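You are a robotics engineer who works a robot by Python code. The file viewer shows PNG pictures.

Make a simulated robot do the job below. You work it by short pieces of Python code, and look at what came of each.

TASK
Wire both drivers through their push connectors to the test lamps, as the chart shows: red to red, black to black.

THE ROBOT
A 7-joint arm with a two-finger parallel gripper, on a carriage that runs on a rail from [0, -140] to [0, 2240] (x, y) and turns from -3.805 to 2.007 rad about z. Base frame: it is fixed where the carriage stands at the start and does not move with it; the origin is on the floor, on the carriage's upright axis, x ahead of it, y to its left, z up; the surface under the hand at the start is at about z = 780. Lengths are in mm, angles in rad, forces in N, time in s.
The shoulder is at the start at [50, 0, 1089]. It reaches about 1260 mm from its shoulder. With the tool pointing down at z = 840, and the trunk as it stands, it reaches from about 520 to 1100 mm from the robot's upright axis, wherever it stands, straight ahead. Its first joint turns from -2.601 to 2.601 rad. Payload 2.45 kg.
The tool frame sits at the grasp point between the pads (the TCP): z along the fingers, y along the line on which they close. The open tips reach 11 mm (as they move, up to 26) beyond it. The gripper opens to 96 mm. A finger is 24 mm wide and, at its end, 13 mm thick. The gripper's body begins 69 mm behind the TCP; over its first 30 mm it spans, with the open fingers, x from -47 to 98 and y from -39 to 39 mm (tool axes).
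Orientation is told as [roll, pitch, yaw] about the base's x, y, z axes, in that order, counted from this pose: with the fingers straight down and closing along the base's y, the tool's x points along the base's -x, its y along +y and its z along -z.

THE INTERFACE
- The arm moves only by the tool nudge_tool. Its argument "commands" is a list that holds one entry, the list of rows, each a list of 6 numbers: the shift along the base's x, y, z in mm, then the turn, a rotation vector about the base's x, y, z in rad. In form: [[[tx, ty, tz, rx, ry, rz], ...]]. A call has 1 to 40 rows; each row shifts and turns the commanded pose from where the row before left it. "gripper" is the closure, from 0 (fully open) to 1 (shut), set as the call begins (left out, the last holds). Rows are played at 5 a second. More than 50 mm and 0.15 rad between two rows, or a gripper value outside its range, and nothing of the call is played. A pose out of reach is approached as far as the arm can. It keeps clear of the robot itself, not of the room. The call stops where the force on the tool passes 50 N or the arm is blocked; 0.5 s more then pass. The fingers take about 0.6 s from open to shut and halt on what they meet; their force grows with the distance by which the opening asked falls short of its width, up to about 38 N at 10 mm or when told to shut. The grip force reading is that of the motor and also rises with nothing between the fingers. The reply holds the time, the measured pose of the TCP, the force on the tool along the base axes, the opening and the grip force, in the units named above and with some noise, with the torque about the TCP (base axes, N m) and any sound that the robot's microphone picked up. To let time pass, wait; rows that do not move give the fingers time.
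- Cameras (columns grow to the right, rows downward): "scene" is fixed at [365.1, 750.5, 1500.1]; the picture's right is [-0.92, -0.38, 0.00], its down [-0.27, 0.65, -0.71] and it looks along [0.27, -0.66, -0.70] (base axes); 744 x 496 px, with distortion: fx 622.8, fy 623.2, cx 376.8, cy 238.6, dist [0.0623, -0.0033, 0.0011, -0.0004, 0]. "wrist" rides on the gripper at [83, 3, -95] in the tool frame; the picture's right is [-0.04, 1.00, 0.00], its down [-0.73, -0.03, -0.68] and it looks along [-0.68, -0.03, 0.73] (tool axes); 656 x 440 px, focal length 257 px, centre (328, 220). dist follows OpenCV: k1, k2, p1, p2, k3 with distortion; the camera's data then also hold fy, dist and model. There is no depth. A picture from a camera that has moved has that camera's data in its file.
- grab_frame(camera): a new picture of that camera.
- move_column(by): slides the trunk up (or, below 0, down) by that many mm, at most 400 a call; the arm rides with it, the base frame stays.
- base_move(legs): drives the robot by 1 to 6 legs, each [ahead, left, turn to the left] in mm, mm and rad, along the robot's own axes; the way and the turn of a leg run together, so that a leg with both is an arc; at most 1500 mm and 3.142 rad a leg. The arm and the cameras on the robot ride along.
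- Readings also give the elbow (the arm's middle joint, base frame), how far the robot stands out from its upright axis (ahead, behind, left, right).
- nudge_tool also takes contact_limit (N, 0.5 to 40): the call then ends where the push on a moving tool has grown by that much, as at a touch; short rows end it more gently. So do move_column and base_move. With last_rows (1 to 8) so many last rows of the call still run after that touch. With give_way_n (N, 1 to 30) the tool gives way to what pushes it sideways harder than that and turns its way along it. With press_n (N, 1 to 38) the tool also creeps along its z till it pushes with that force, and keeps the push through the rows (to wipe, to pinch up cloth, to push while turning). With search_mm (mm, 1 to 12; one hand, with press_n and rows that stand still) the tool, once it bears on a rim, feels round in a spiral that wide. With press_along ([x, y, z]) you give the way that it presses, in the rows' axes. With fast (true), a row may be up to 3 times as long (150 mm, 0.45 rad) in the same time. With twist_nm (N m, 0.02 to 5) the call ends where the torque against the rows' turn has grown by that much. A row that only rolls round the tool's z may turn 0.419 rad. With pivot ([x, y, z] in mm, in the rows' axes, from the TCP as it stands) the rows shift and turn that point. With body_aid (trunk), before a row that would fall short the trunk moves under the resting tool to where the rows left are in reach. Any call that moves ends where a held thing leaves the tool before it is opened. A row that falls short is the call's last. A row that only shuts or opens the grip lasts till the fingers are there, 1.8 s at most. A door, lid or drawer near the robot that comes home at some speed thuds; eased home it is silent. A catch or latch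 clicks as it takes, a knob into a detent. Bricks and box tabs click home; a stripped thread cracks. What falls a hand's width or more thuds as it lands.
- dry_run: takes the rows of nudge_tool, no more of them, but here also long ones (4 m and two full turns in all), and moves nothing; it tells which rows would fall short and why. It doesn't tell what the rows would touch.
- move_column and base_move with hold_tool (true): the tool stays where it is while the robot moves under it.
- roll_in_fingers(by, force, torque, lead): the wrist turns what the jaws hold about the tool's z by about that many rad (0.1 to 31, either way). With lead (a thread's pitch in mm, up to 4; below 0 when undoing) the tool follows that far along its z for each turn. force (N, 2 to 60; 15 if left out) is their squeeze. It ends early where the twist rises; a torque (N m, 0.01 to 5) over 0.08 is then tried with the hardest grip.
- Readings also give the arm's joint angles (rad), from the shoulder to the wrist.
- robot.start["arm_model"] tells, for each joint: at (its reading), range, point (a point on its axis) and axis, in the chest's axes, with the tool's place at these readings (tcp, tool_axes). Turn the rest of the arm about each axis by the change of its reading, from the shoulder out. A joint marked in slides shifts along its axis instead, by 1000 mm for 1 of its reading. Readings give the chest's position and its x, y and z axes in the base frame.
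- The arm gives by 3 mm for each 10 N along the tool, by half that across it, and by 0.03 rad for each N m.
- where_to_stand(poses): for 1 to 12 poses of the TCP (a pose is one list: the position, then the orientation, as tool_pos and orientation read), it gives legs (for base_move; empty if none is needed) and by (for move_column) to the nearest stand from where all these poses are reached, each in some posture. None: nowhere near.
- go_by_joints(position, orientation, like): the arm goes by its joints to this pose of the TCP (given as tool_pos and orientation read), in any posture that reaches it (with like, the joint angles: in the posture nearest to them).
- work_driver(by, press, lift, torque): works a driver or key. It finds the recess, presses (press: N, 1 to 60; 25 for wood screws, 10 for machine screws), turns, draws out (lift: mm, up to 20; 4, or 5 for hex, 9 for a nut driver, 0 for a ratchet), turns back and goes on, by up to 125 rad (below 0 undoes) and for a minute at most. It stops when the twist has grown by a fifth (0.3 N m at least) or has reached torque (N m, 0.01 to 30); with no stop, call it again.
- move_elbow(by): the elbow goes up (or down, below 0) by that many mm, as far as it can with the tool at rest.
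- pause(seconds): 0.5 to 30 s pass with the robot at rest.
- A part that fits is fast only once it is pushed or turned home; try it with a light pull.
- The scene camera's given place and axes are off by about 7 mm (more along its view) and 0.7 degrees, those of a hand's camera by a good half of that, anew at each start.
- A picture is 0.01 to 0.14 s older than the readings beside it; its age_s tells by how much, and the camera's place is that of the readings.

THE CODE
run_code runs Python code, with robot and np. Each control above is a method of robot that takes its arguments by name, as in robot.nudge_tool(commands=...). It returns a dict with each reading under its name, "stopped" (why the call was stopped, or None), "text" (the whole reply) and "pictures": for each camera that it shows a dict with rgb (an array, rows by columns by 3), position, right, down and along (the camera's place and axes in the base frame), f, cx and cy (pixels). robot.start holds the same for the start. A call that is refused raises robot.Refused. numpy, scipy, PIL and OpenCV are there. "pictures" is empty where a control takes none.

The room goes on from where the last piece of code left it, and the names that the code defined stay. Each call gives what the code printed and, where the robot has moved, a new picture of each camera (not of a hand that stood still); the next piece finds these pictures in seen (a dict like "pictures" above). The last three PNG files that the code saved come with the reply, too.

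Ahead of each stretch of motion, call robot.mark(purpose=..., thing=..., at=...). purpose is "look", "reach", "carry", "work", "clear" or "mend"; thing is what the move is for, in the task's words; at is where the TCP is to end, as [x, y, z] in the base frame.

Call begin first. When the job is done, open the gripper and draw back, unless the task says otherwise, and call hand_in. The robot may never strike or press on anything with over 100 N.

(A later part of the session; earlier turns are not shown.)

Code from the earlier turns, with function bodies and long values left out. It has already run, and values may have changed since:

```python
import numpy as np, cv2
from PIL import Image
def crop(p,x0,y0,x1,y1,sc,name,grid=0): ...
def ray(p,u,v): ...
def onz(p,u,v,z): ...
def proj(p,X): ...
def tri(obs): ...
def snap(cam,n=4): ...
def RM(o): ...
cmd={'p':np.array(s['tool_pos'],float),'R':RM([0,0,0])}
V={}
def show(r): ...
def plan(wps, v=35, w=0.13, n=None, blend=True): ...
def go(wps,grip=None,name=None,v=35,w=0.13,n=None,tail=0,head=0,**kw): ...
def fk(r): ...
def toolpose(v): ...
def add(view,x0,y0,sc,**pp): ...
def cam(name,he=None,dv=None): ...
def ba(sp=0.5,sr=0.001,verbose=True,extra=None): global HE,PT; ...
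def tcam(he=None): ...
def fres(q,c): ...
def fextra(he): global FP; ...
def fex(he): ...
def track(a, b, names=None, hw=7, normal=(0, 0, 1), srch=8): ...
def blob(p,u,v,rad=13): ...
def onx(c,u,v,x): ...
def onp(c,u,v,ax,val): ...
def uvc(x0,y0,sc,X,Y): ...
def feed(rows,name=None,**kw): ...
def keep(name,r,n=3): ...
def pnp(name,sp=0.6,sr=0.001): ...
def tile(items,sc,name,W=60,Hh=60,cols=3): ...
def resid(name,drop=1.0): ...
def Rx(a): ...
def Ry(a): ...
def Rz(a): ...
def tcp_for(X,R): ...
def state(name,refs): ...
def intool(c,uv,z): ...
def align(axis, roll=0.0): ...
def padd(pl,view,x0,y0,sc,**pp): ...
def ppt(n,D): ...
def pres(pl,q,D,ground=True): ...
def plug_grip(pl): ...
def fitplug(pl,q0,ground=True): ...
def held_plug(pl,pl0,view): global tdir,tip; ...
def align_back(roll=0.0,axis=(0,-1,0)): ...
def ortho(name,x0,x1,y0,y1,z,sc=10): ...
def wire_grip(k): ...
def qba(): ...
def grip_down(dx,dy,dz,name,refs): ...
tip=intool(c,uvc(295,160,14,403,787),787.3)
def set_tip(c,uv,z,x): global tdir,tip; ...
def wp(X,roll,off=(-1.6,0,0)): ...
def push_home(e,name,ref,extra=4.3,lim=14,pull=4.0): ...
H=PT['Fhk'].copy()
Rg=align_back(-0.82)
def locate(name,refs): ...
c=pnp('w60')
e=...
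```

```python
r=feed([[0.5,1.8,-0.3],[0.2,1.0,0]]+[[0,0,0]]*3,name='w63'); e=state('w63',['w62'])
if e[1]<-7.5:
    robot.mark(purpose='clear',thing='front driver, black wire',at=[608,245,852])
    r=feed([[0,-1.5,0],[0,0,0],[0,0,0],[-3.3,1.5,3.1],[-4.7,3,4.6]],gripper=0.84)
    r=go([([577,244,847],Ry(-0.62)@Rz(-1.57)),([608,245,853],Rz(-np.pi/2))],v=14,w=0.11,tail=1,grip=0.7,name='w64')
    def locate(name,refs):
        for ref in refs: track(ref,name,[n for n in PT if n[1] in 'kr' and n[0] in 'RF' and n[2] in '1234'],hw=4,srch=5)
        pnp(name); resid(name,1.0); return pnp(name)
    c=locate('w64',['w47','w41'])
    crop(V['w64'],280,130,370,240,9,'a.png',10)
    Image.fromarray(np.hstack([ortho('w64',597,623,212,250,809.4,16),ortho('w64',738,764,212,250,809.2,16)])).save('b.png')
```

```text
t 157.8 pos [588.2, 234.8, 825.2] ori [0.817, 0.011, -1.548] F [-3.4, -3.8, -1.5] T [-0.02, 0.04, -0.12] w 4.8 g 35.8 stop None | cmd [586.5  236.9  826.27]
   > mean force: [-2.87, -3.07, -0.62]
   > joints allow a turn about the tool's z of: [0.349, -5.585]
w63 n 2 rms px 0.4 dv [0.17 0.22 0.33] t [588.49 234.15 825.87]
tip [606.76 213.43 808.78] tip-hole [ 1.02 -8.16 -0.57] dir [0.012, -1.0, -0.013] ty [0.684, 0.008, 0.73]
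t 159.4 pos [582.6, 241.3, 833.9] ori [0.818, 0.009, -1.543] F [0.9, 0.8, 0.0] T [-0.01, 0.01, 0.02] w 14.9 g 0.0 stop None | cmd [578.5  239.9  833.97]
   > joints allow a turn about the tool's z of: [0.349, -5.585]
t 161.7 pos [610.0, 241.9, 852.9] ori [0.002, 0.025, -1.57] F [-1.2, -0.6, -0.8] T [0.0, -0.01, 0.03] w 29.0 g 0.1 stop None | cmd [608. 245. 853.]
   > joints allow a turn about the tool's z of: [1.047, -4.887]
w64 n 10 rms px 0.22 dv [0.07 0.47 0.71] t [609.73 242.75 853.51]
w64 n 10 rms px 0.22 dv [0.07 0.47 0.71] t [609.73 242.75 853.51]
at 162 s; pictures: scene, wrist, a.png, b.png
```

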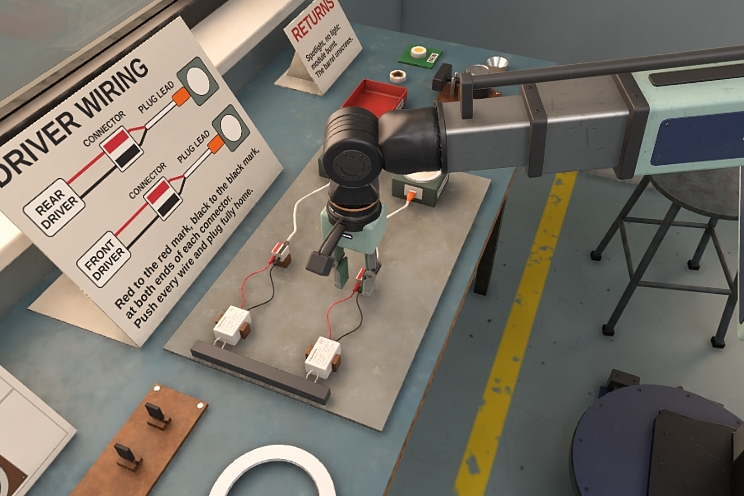

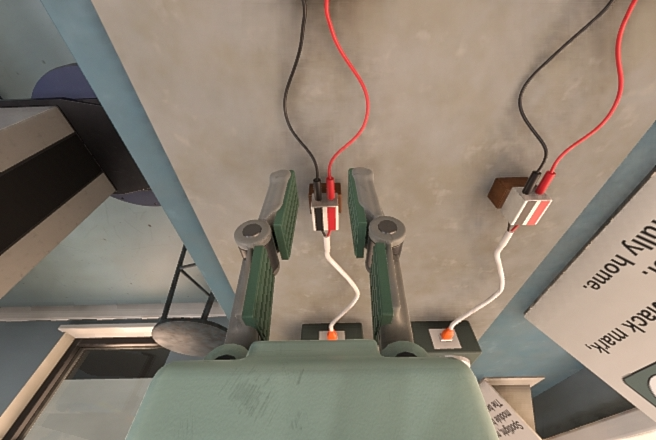

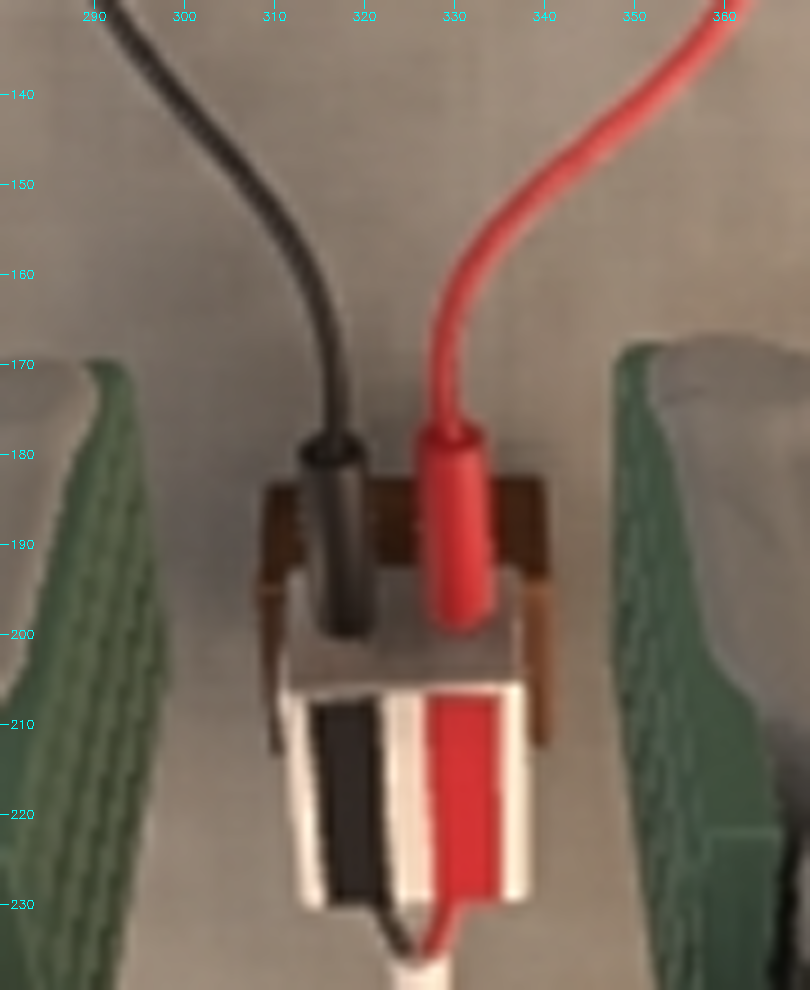

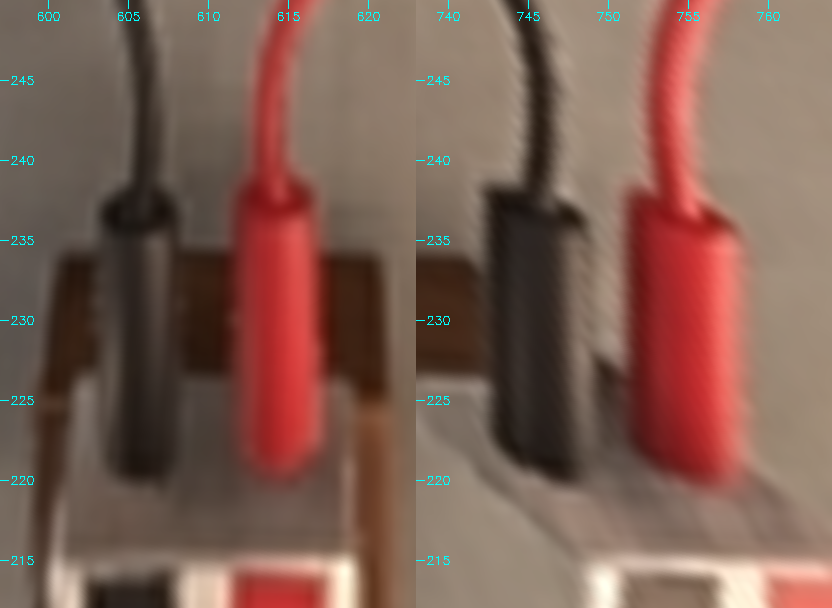

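```python
robot.mark(purpose='reach',thing='front driver, red wire',at=[614.3,252.5,837.3])
p0=cmd['p'].copy()
rows,_,_=plan([(p0+[3.5,10,-7],None),(p0+[4.6,12,-15.5],None)],v=6)
r=feed(rows+[[0,-1.5,-0.5],[0,-0.7,0],[0,0,0]],gripper=1.0,name='w65')
c=locate('w65',['w64'])
edge=np.array([-12,0,26.7]); print(c['t']+c['Rt']@edge)
S=snap('scene',6); crop(S,325,255,390,320,14,'a.png',10)
```

```text
t 163.4 pos [616.2, 254.8, 836.2] ori [0.002, 0.025, -1.57] F [0.7, 0.5, -0.1] T [0.0, -0.03, 0.01] w 0.1 g 30.7 stop None | cmd [612.6 254.8 837. ]
   > joints allow a turn about the tool's z of: [0.873, -4.887]
w65 n 4 rms px 0.2 dv [-0.31 -0.56  0.52] t [615.88 253.34 836.28]
w65 n 4 rms px 0.2 dv [-0.31 -0.56  0.52] t [615.88 253.34 836.28]
[615.94 242.01 809.29]
at 163 s; pictures: scene, wrist, a.png
```

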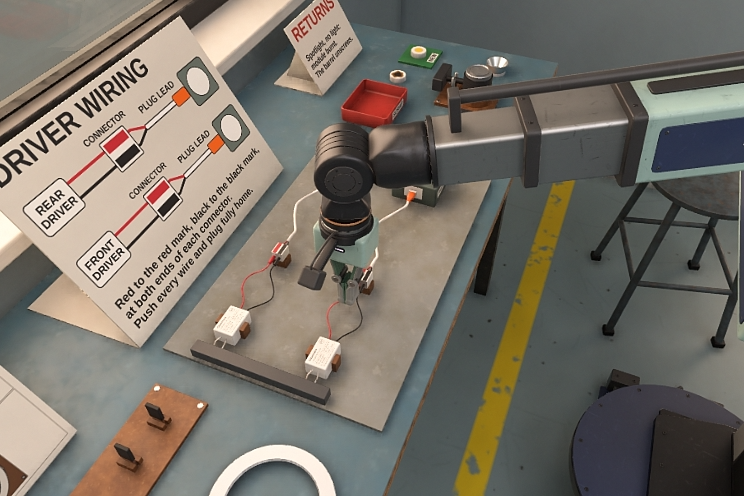

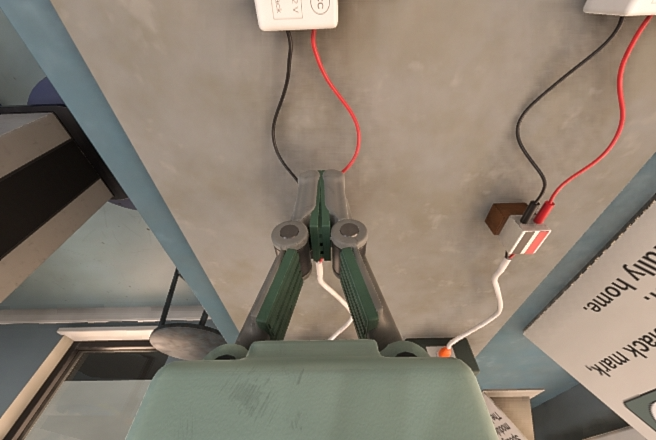

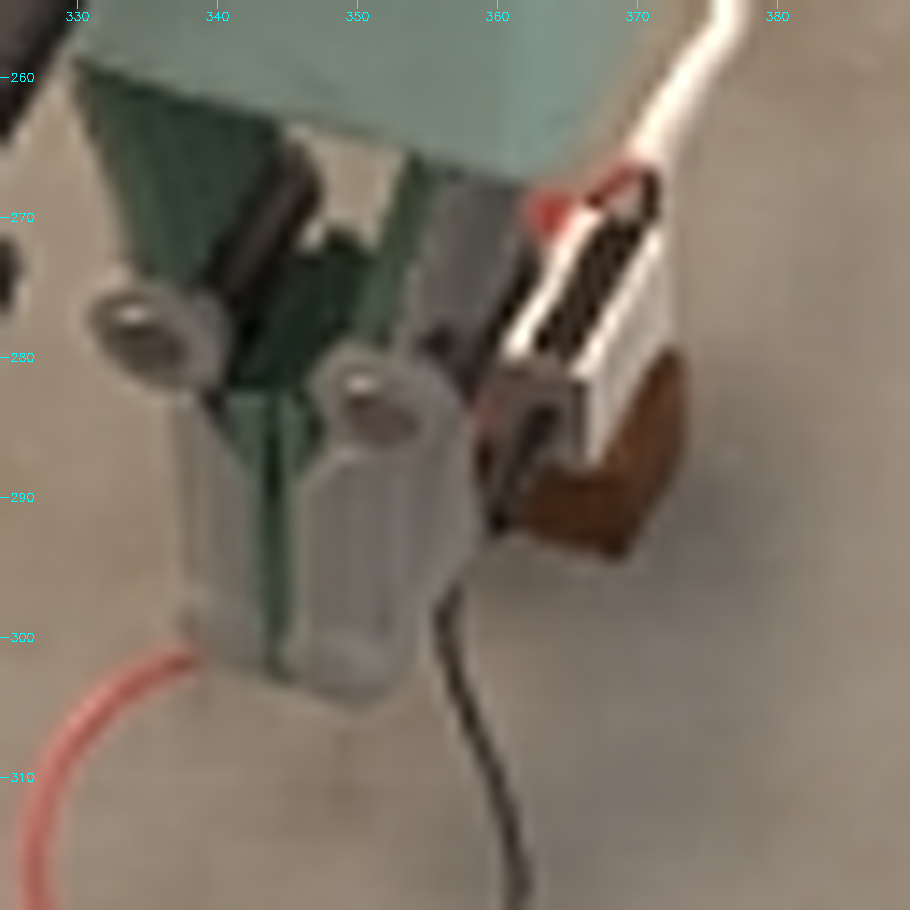

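```python
robot.mark(purpose='work',thing='front red wire into front connector',at=[615,248,837])
r=feed([[-0.6,-1.2,0.5]]+[[0,-1.1,0]]*8+[[0,0,0]]*3,contact_limit=10,name='w66')
c=locate('w66',['w65']); print(c['t']+c['Rt']@edge)
S=snap('scene',6); crop(S,325,255,390,320,14,'a.png',10)
```

```text
t 166.2 pos [614.8, 247.1, 837.3] ori [0.002, 0.032, -1.569] F [-0.4, -0.1, -0.3] T [0.0, 0.01, 0.03] w 0.1 g 30.2 stop stopped in row 11: the force on the tool changed by as much as was asked; the commanded pose now lies on the row's line, as far along as the tool got | cmd [612.  247.1 837.5]
   > mean force: [0.67, 6.83, 0.84]
   > joints allow a turn about the tool's z of: [1.047, -4.887]
   > stopped in row 11: the force on the tool changed by as much as was asked; the commanded pose now lies on the row's line, as far along as the tool got
w66 n 4 rms px 0.22 dv [-0.09 -0.46  1.34] t [614.47 245.87 838.09]
w66 n 4 rms px 0.22 dv [-0.09 -0.46  1.34] t [614.47 245.87 838.09]
[614.55 234.75 811.01]
at 166 s; pictures: scene, wrist, a.png
```

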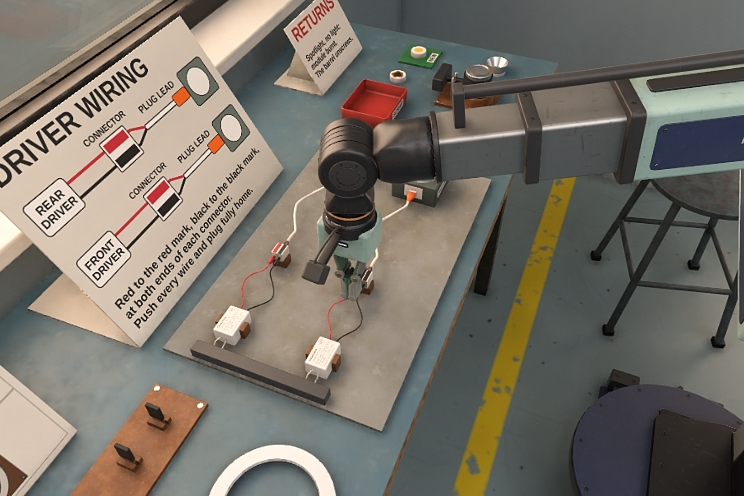

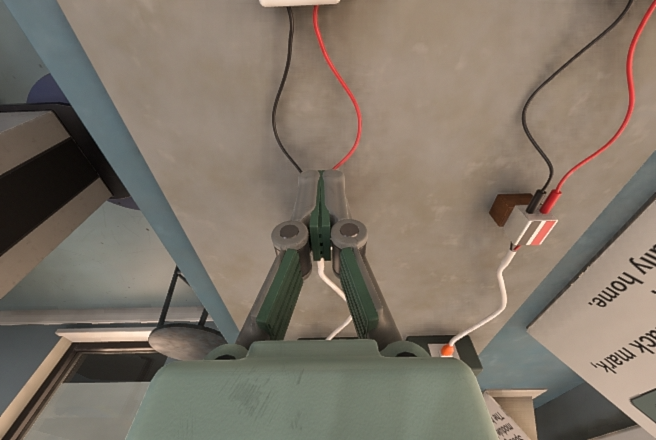

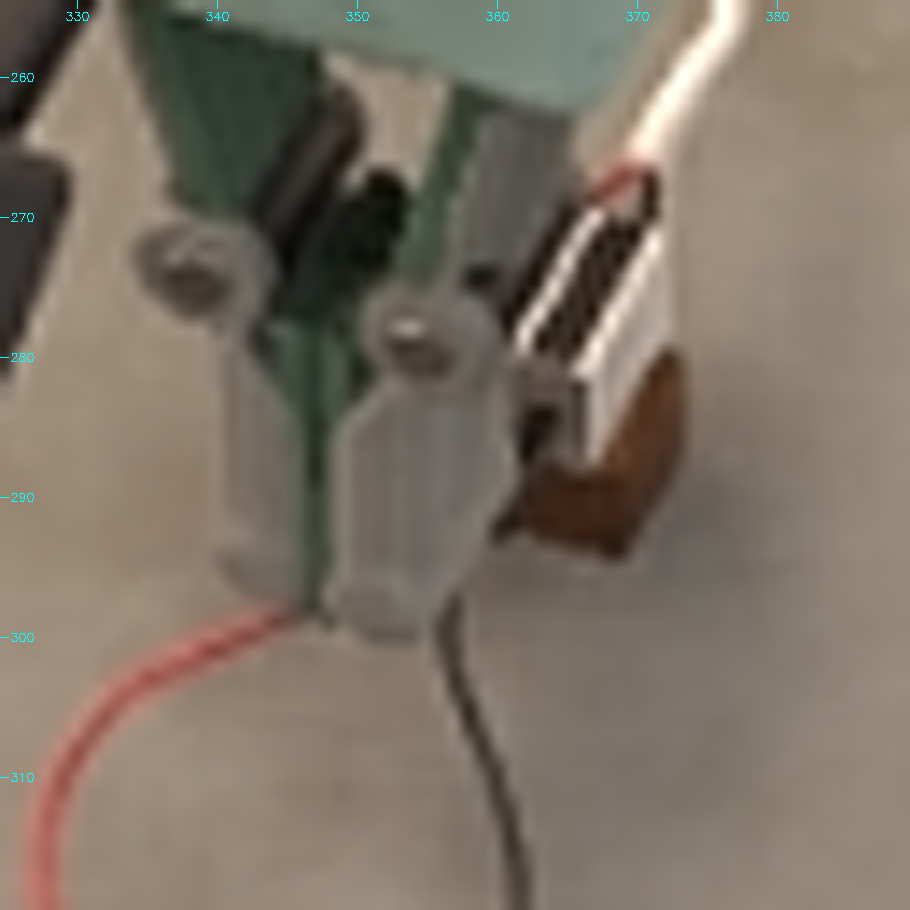

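```python
robot.mark(purpose='clear',thing='front driver, red wire',at=[610,245,855])
r=feed([[0,2,2],[0,1,5]])
r=feed([[-2,-2,5],[-2,-3,4],[0,0,0]],gripper=0.7,name='w67')
c=locate('w67',['w64'])
crop(V['w67'],280,130,370,240,9,'a.png',10)
Image.fromarray(np.hstack([ortho('w64',597,623,212,250,809.4,16),ortho('w67',597,623,212,250,809.4,16),ortho('w67',738,764,212,250,809.2,16)])).save('b.png')
```

```text
t 167.0 pos [614.4, 250.1, 845.6] ori [0.004, 0.032, -1.569] F [-0.5, 0.1, 0.1] T [0.0, -0.02, 0.0] w 0.1 g 30.4 stop None | cmd [612.  250.1 844.5]
   > joints allow a turn about the tool's z of: [1.047, -4.887]
t 168.0 pos [610.6, 245.4, 854.9] ori [0.004, 0.032, -1.569] F [0.0, 0.7, -0.3] T [0.02, 0.0, 0.04] w 28.8 g 0.1 stop None | cmd [608.  245.1 853.5]
   > joints allow a turn about the tool's z of: [1.047, -4.887]
w67 n 10 rms px 0.2 dv [-0.14  0.31  0.3 ] t [610.43 245.22 855.06]
w67 n 10 rms px 0.2 dv [-0.14  0.31  0.3 ] t [610.43 245.22 855.06]
at 168 s; pictures: scene, wrist, a.png, b.png
```

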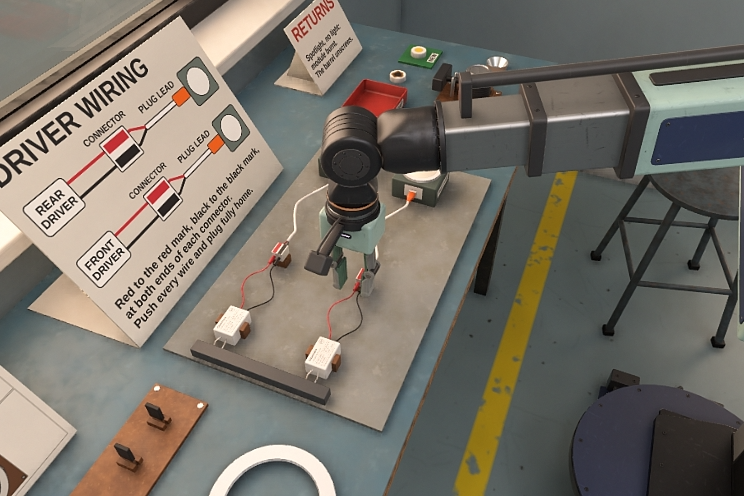

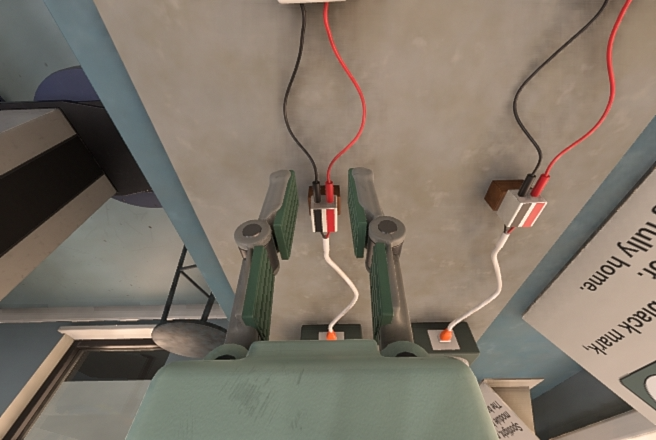

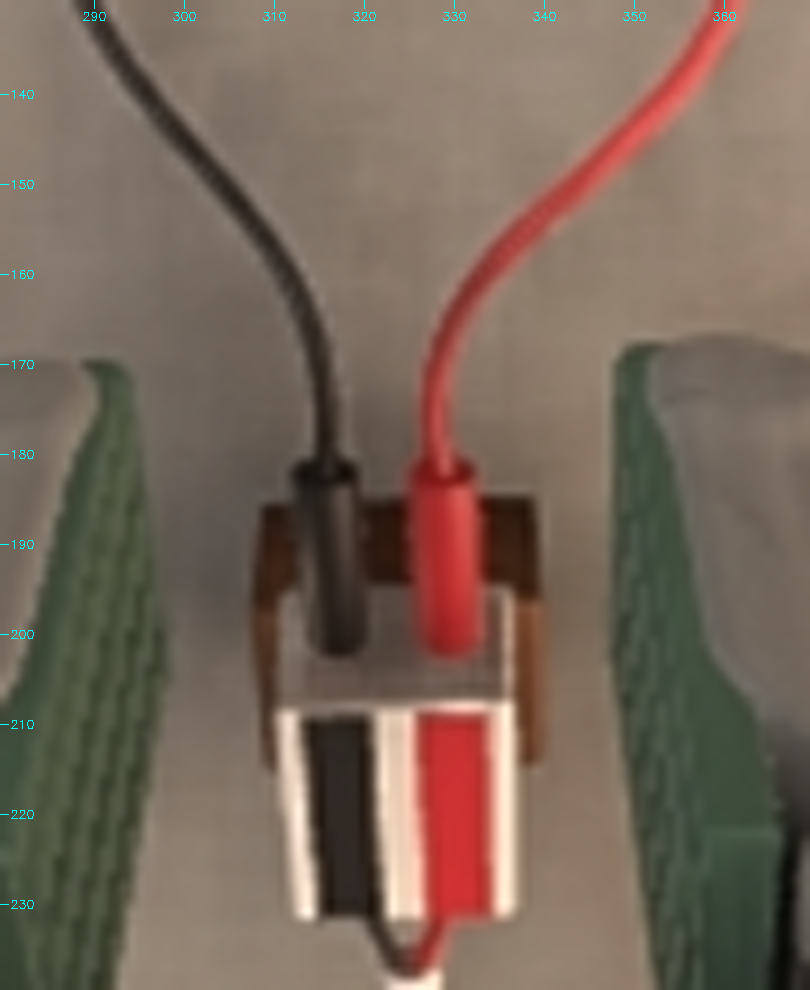

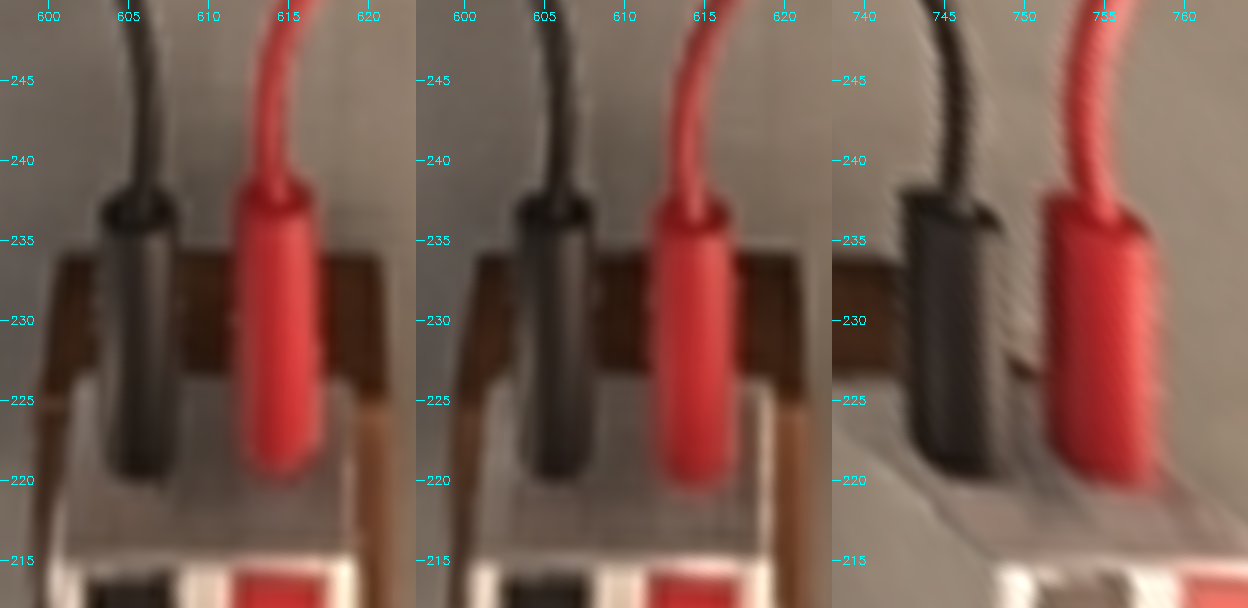

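```python
robot.mark(purpose='clear',thing='wired board',at=[620,170,1000])
r=go([([610,235,900],None),([620,170,1000],None)],v=35,tail=1,grip=0.0,name='w68')
c=locate('w68',['w67'])
S=snap('scene',6); crop(S,190,120,480,400,4,'a.png',0)
crop(V['w68'],280,20,530,250,5,'b.png',0)
Image.fromarray(np.hstack([ortho(k,x-13,x+13,165,210,809.3,12) for k,x in [('w68',610),('w68',750),('w53',750),('w19',750)]])).save('c.png')
```

```text
t 169.7 pos [622.6, 171.0, 999.7] ori [0.008, 0.032, -1.569] F [0.2, -0.4, -0.5] T [0.02, -0.01, 0.0] w 95.8 g 0.1 stop None | cmd [ 620.  170. 1000.]
   > joints allow a turn about the tool's z of: [1.047, -4.712]
w68 n 9 rms px 0.48 dv [ 0.21  0.6  -0.11] t [ 623.03  170.39 1000.09]
w68 n 8 rms px 0.36 dv [ 0.22  0.69 -0.22] t [623.04 170.48 999.99]
at 170 s; pictures: scene, wrist, a.png, b.png, c.png
```

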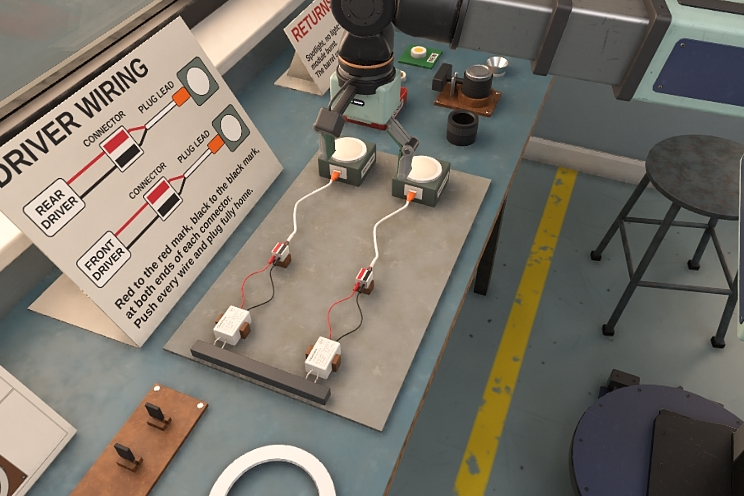

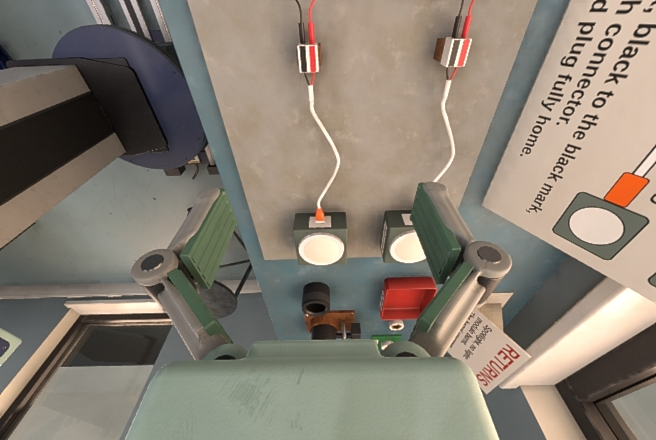

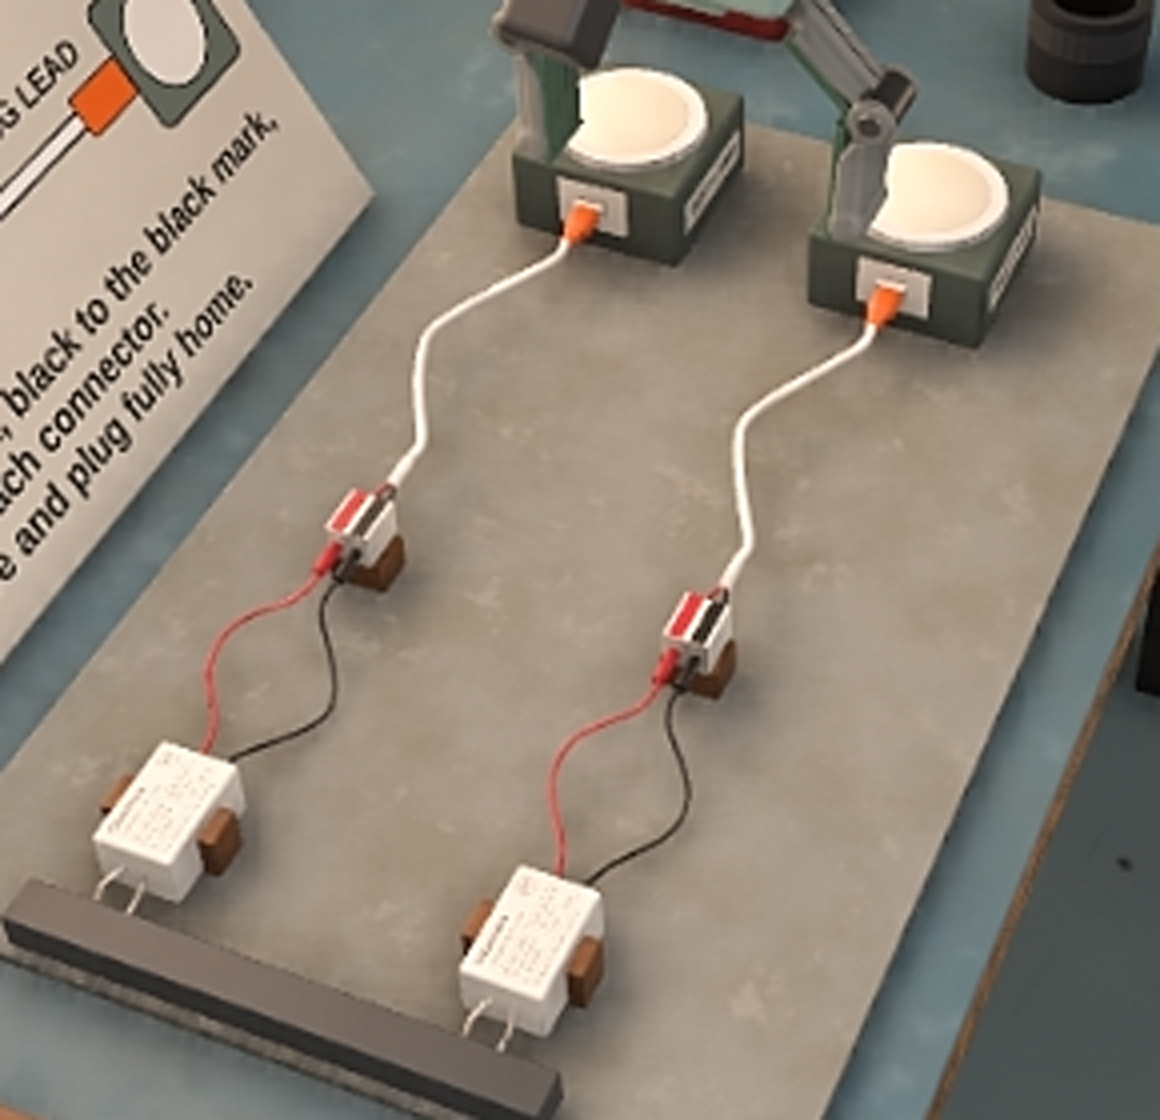

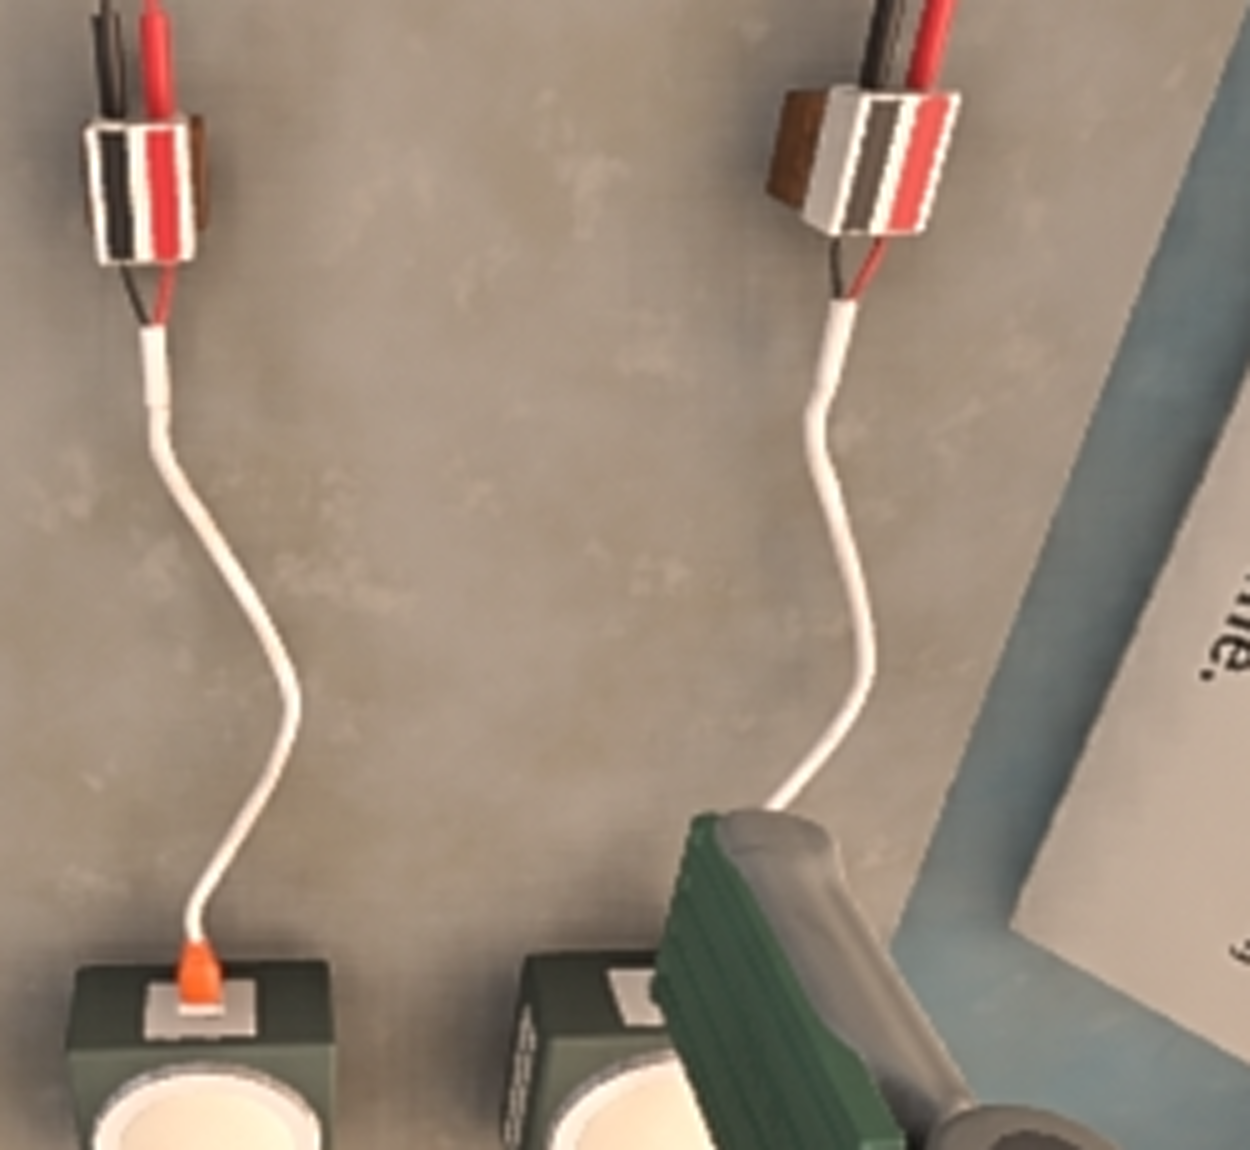

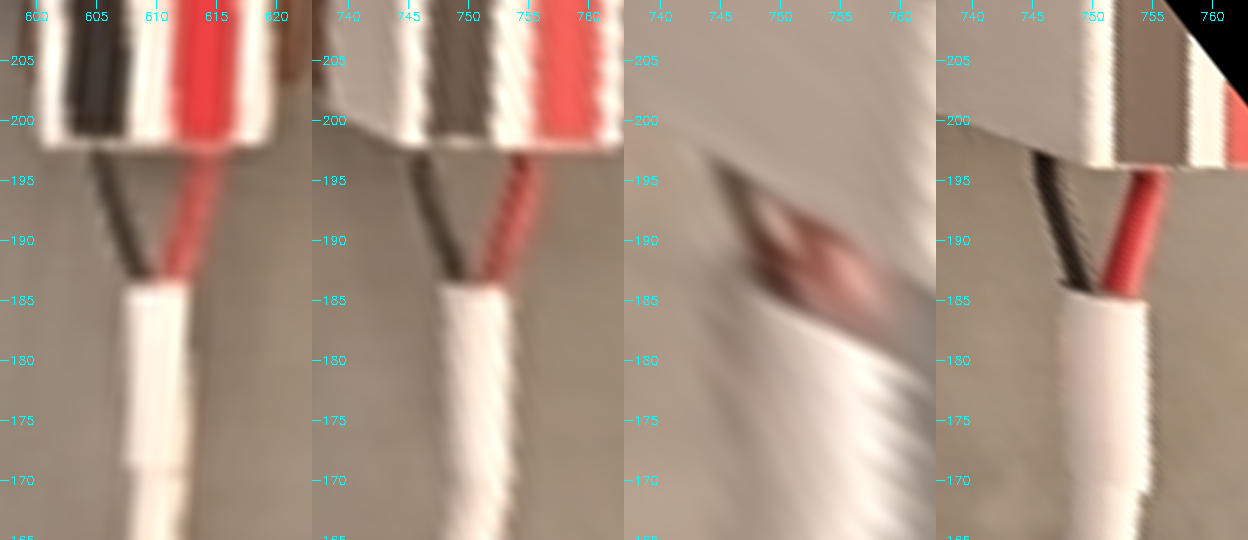

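Request:
hand_in()

```text
Handed in.
```

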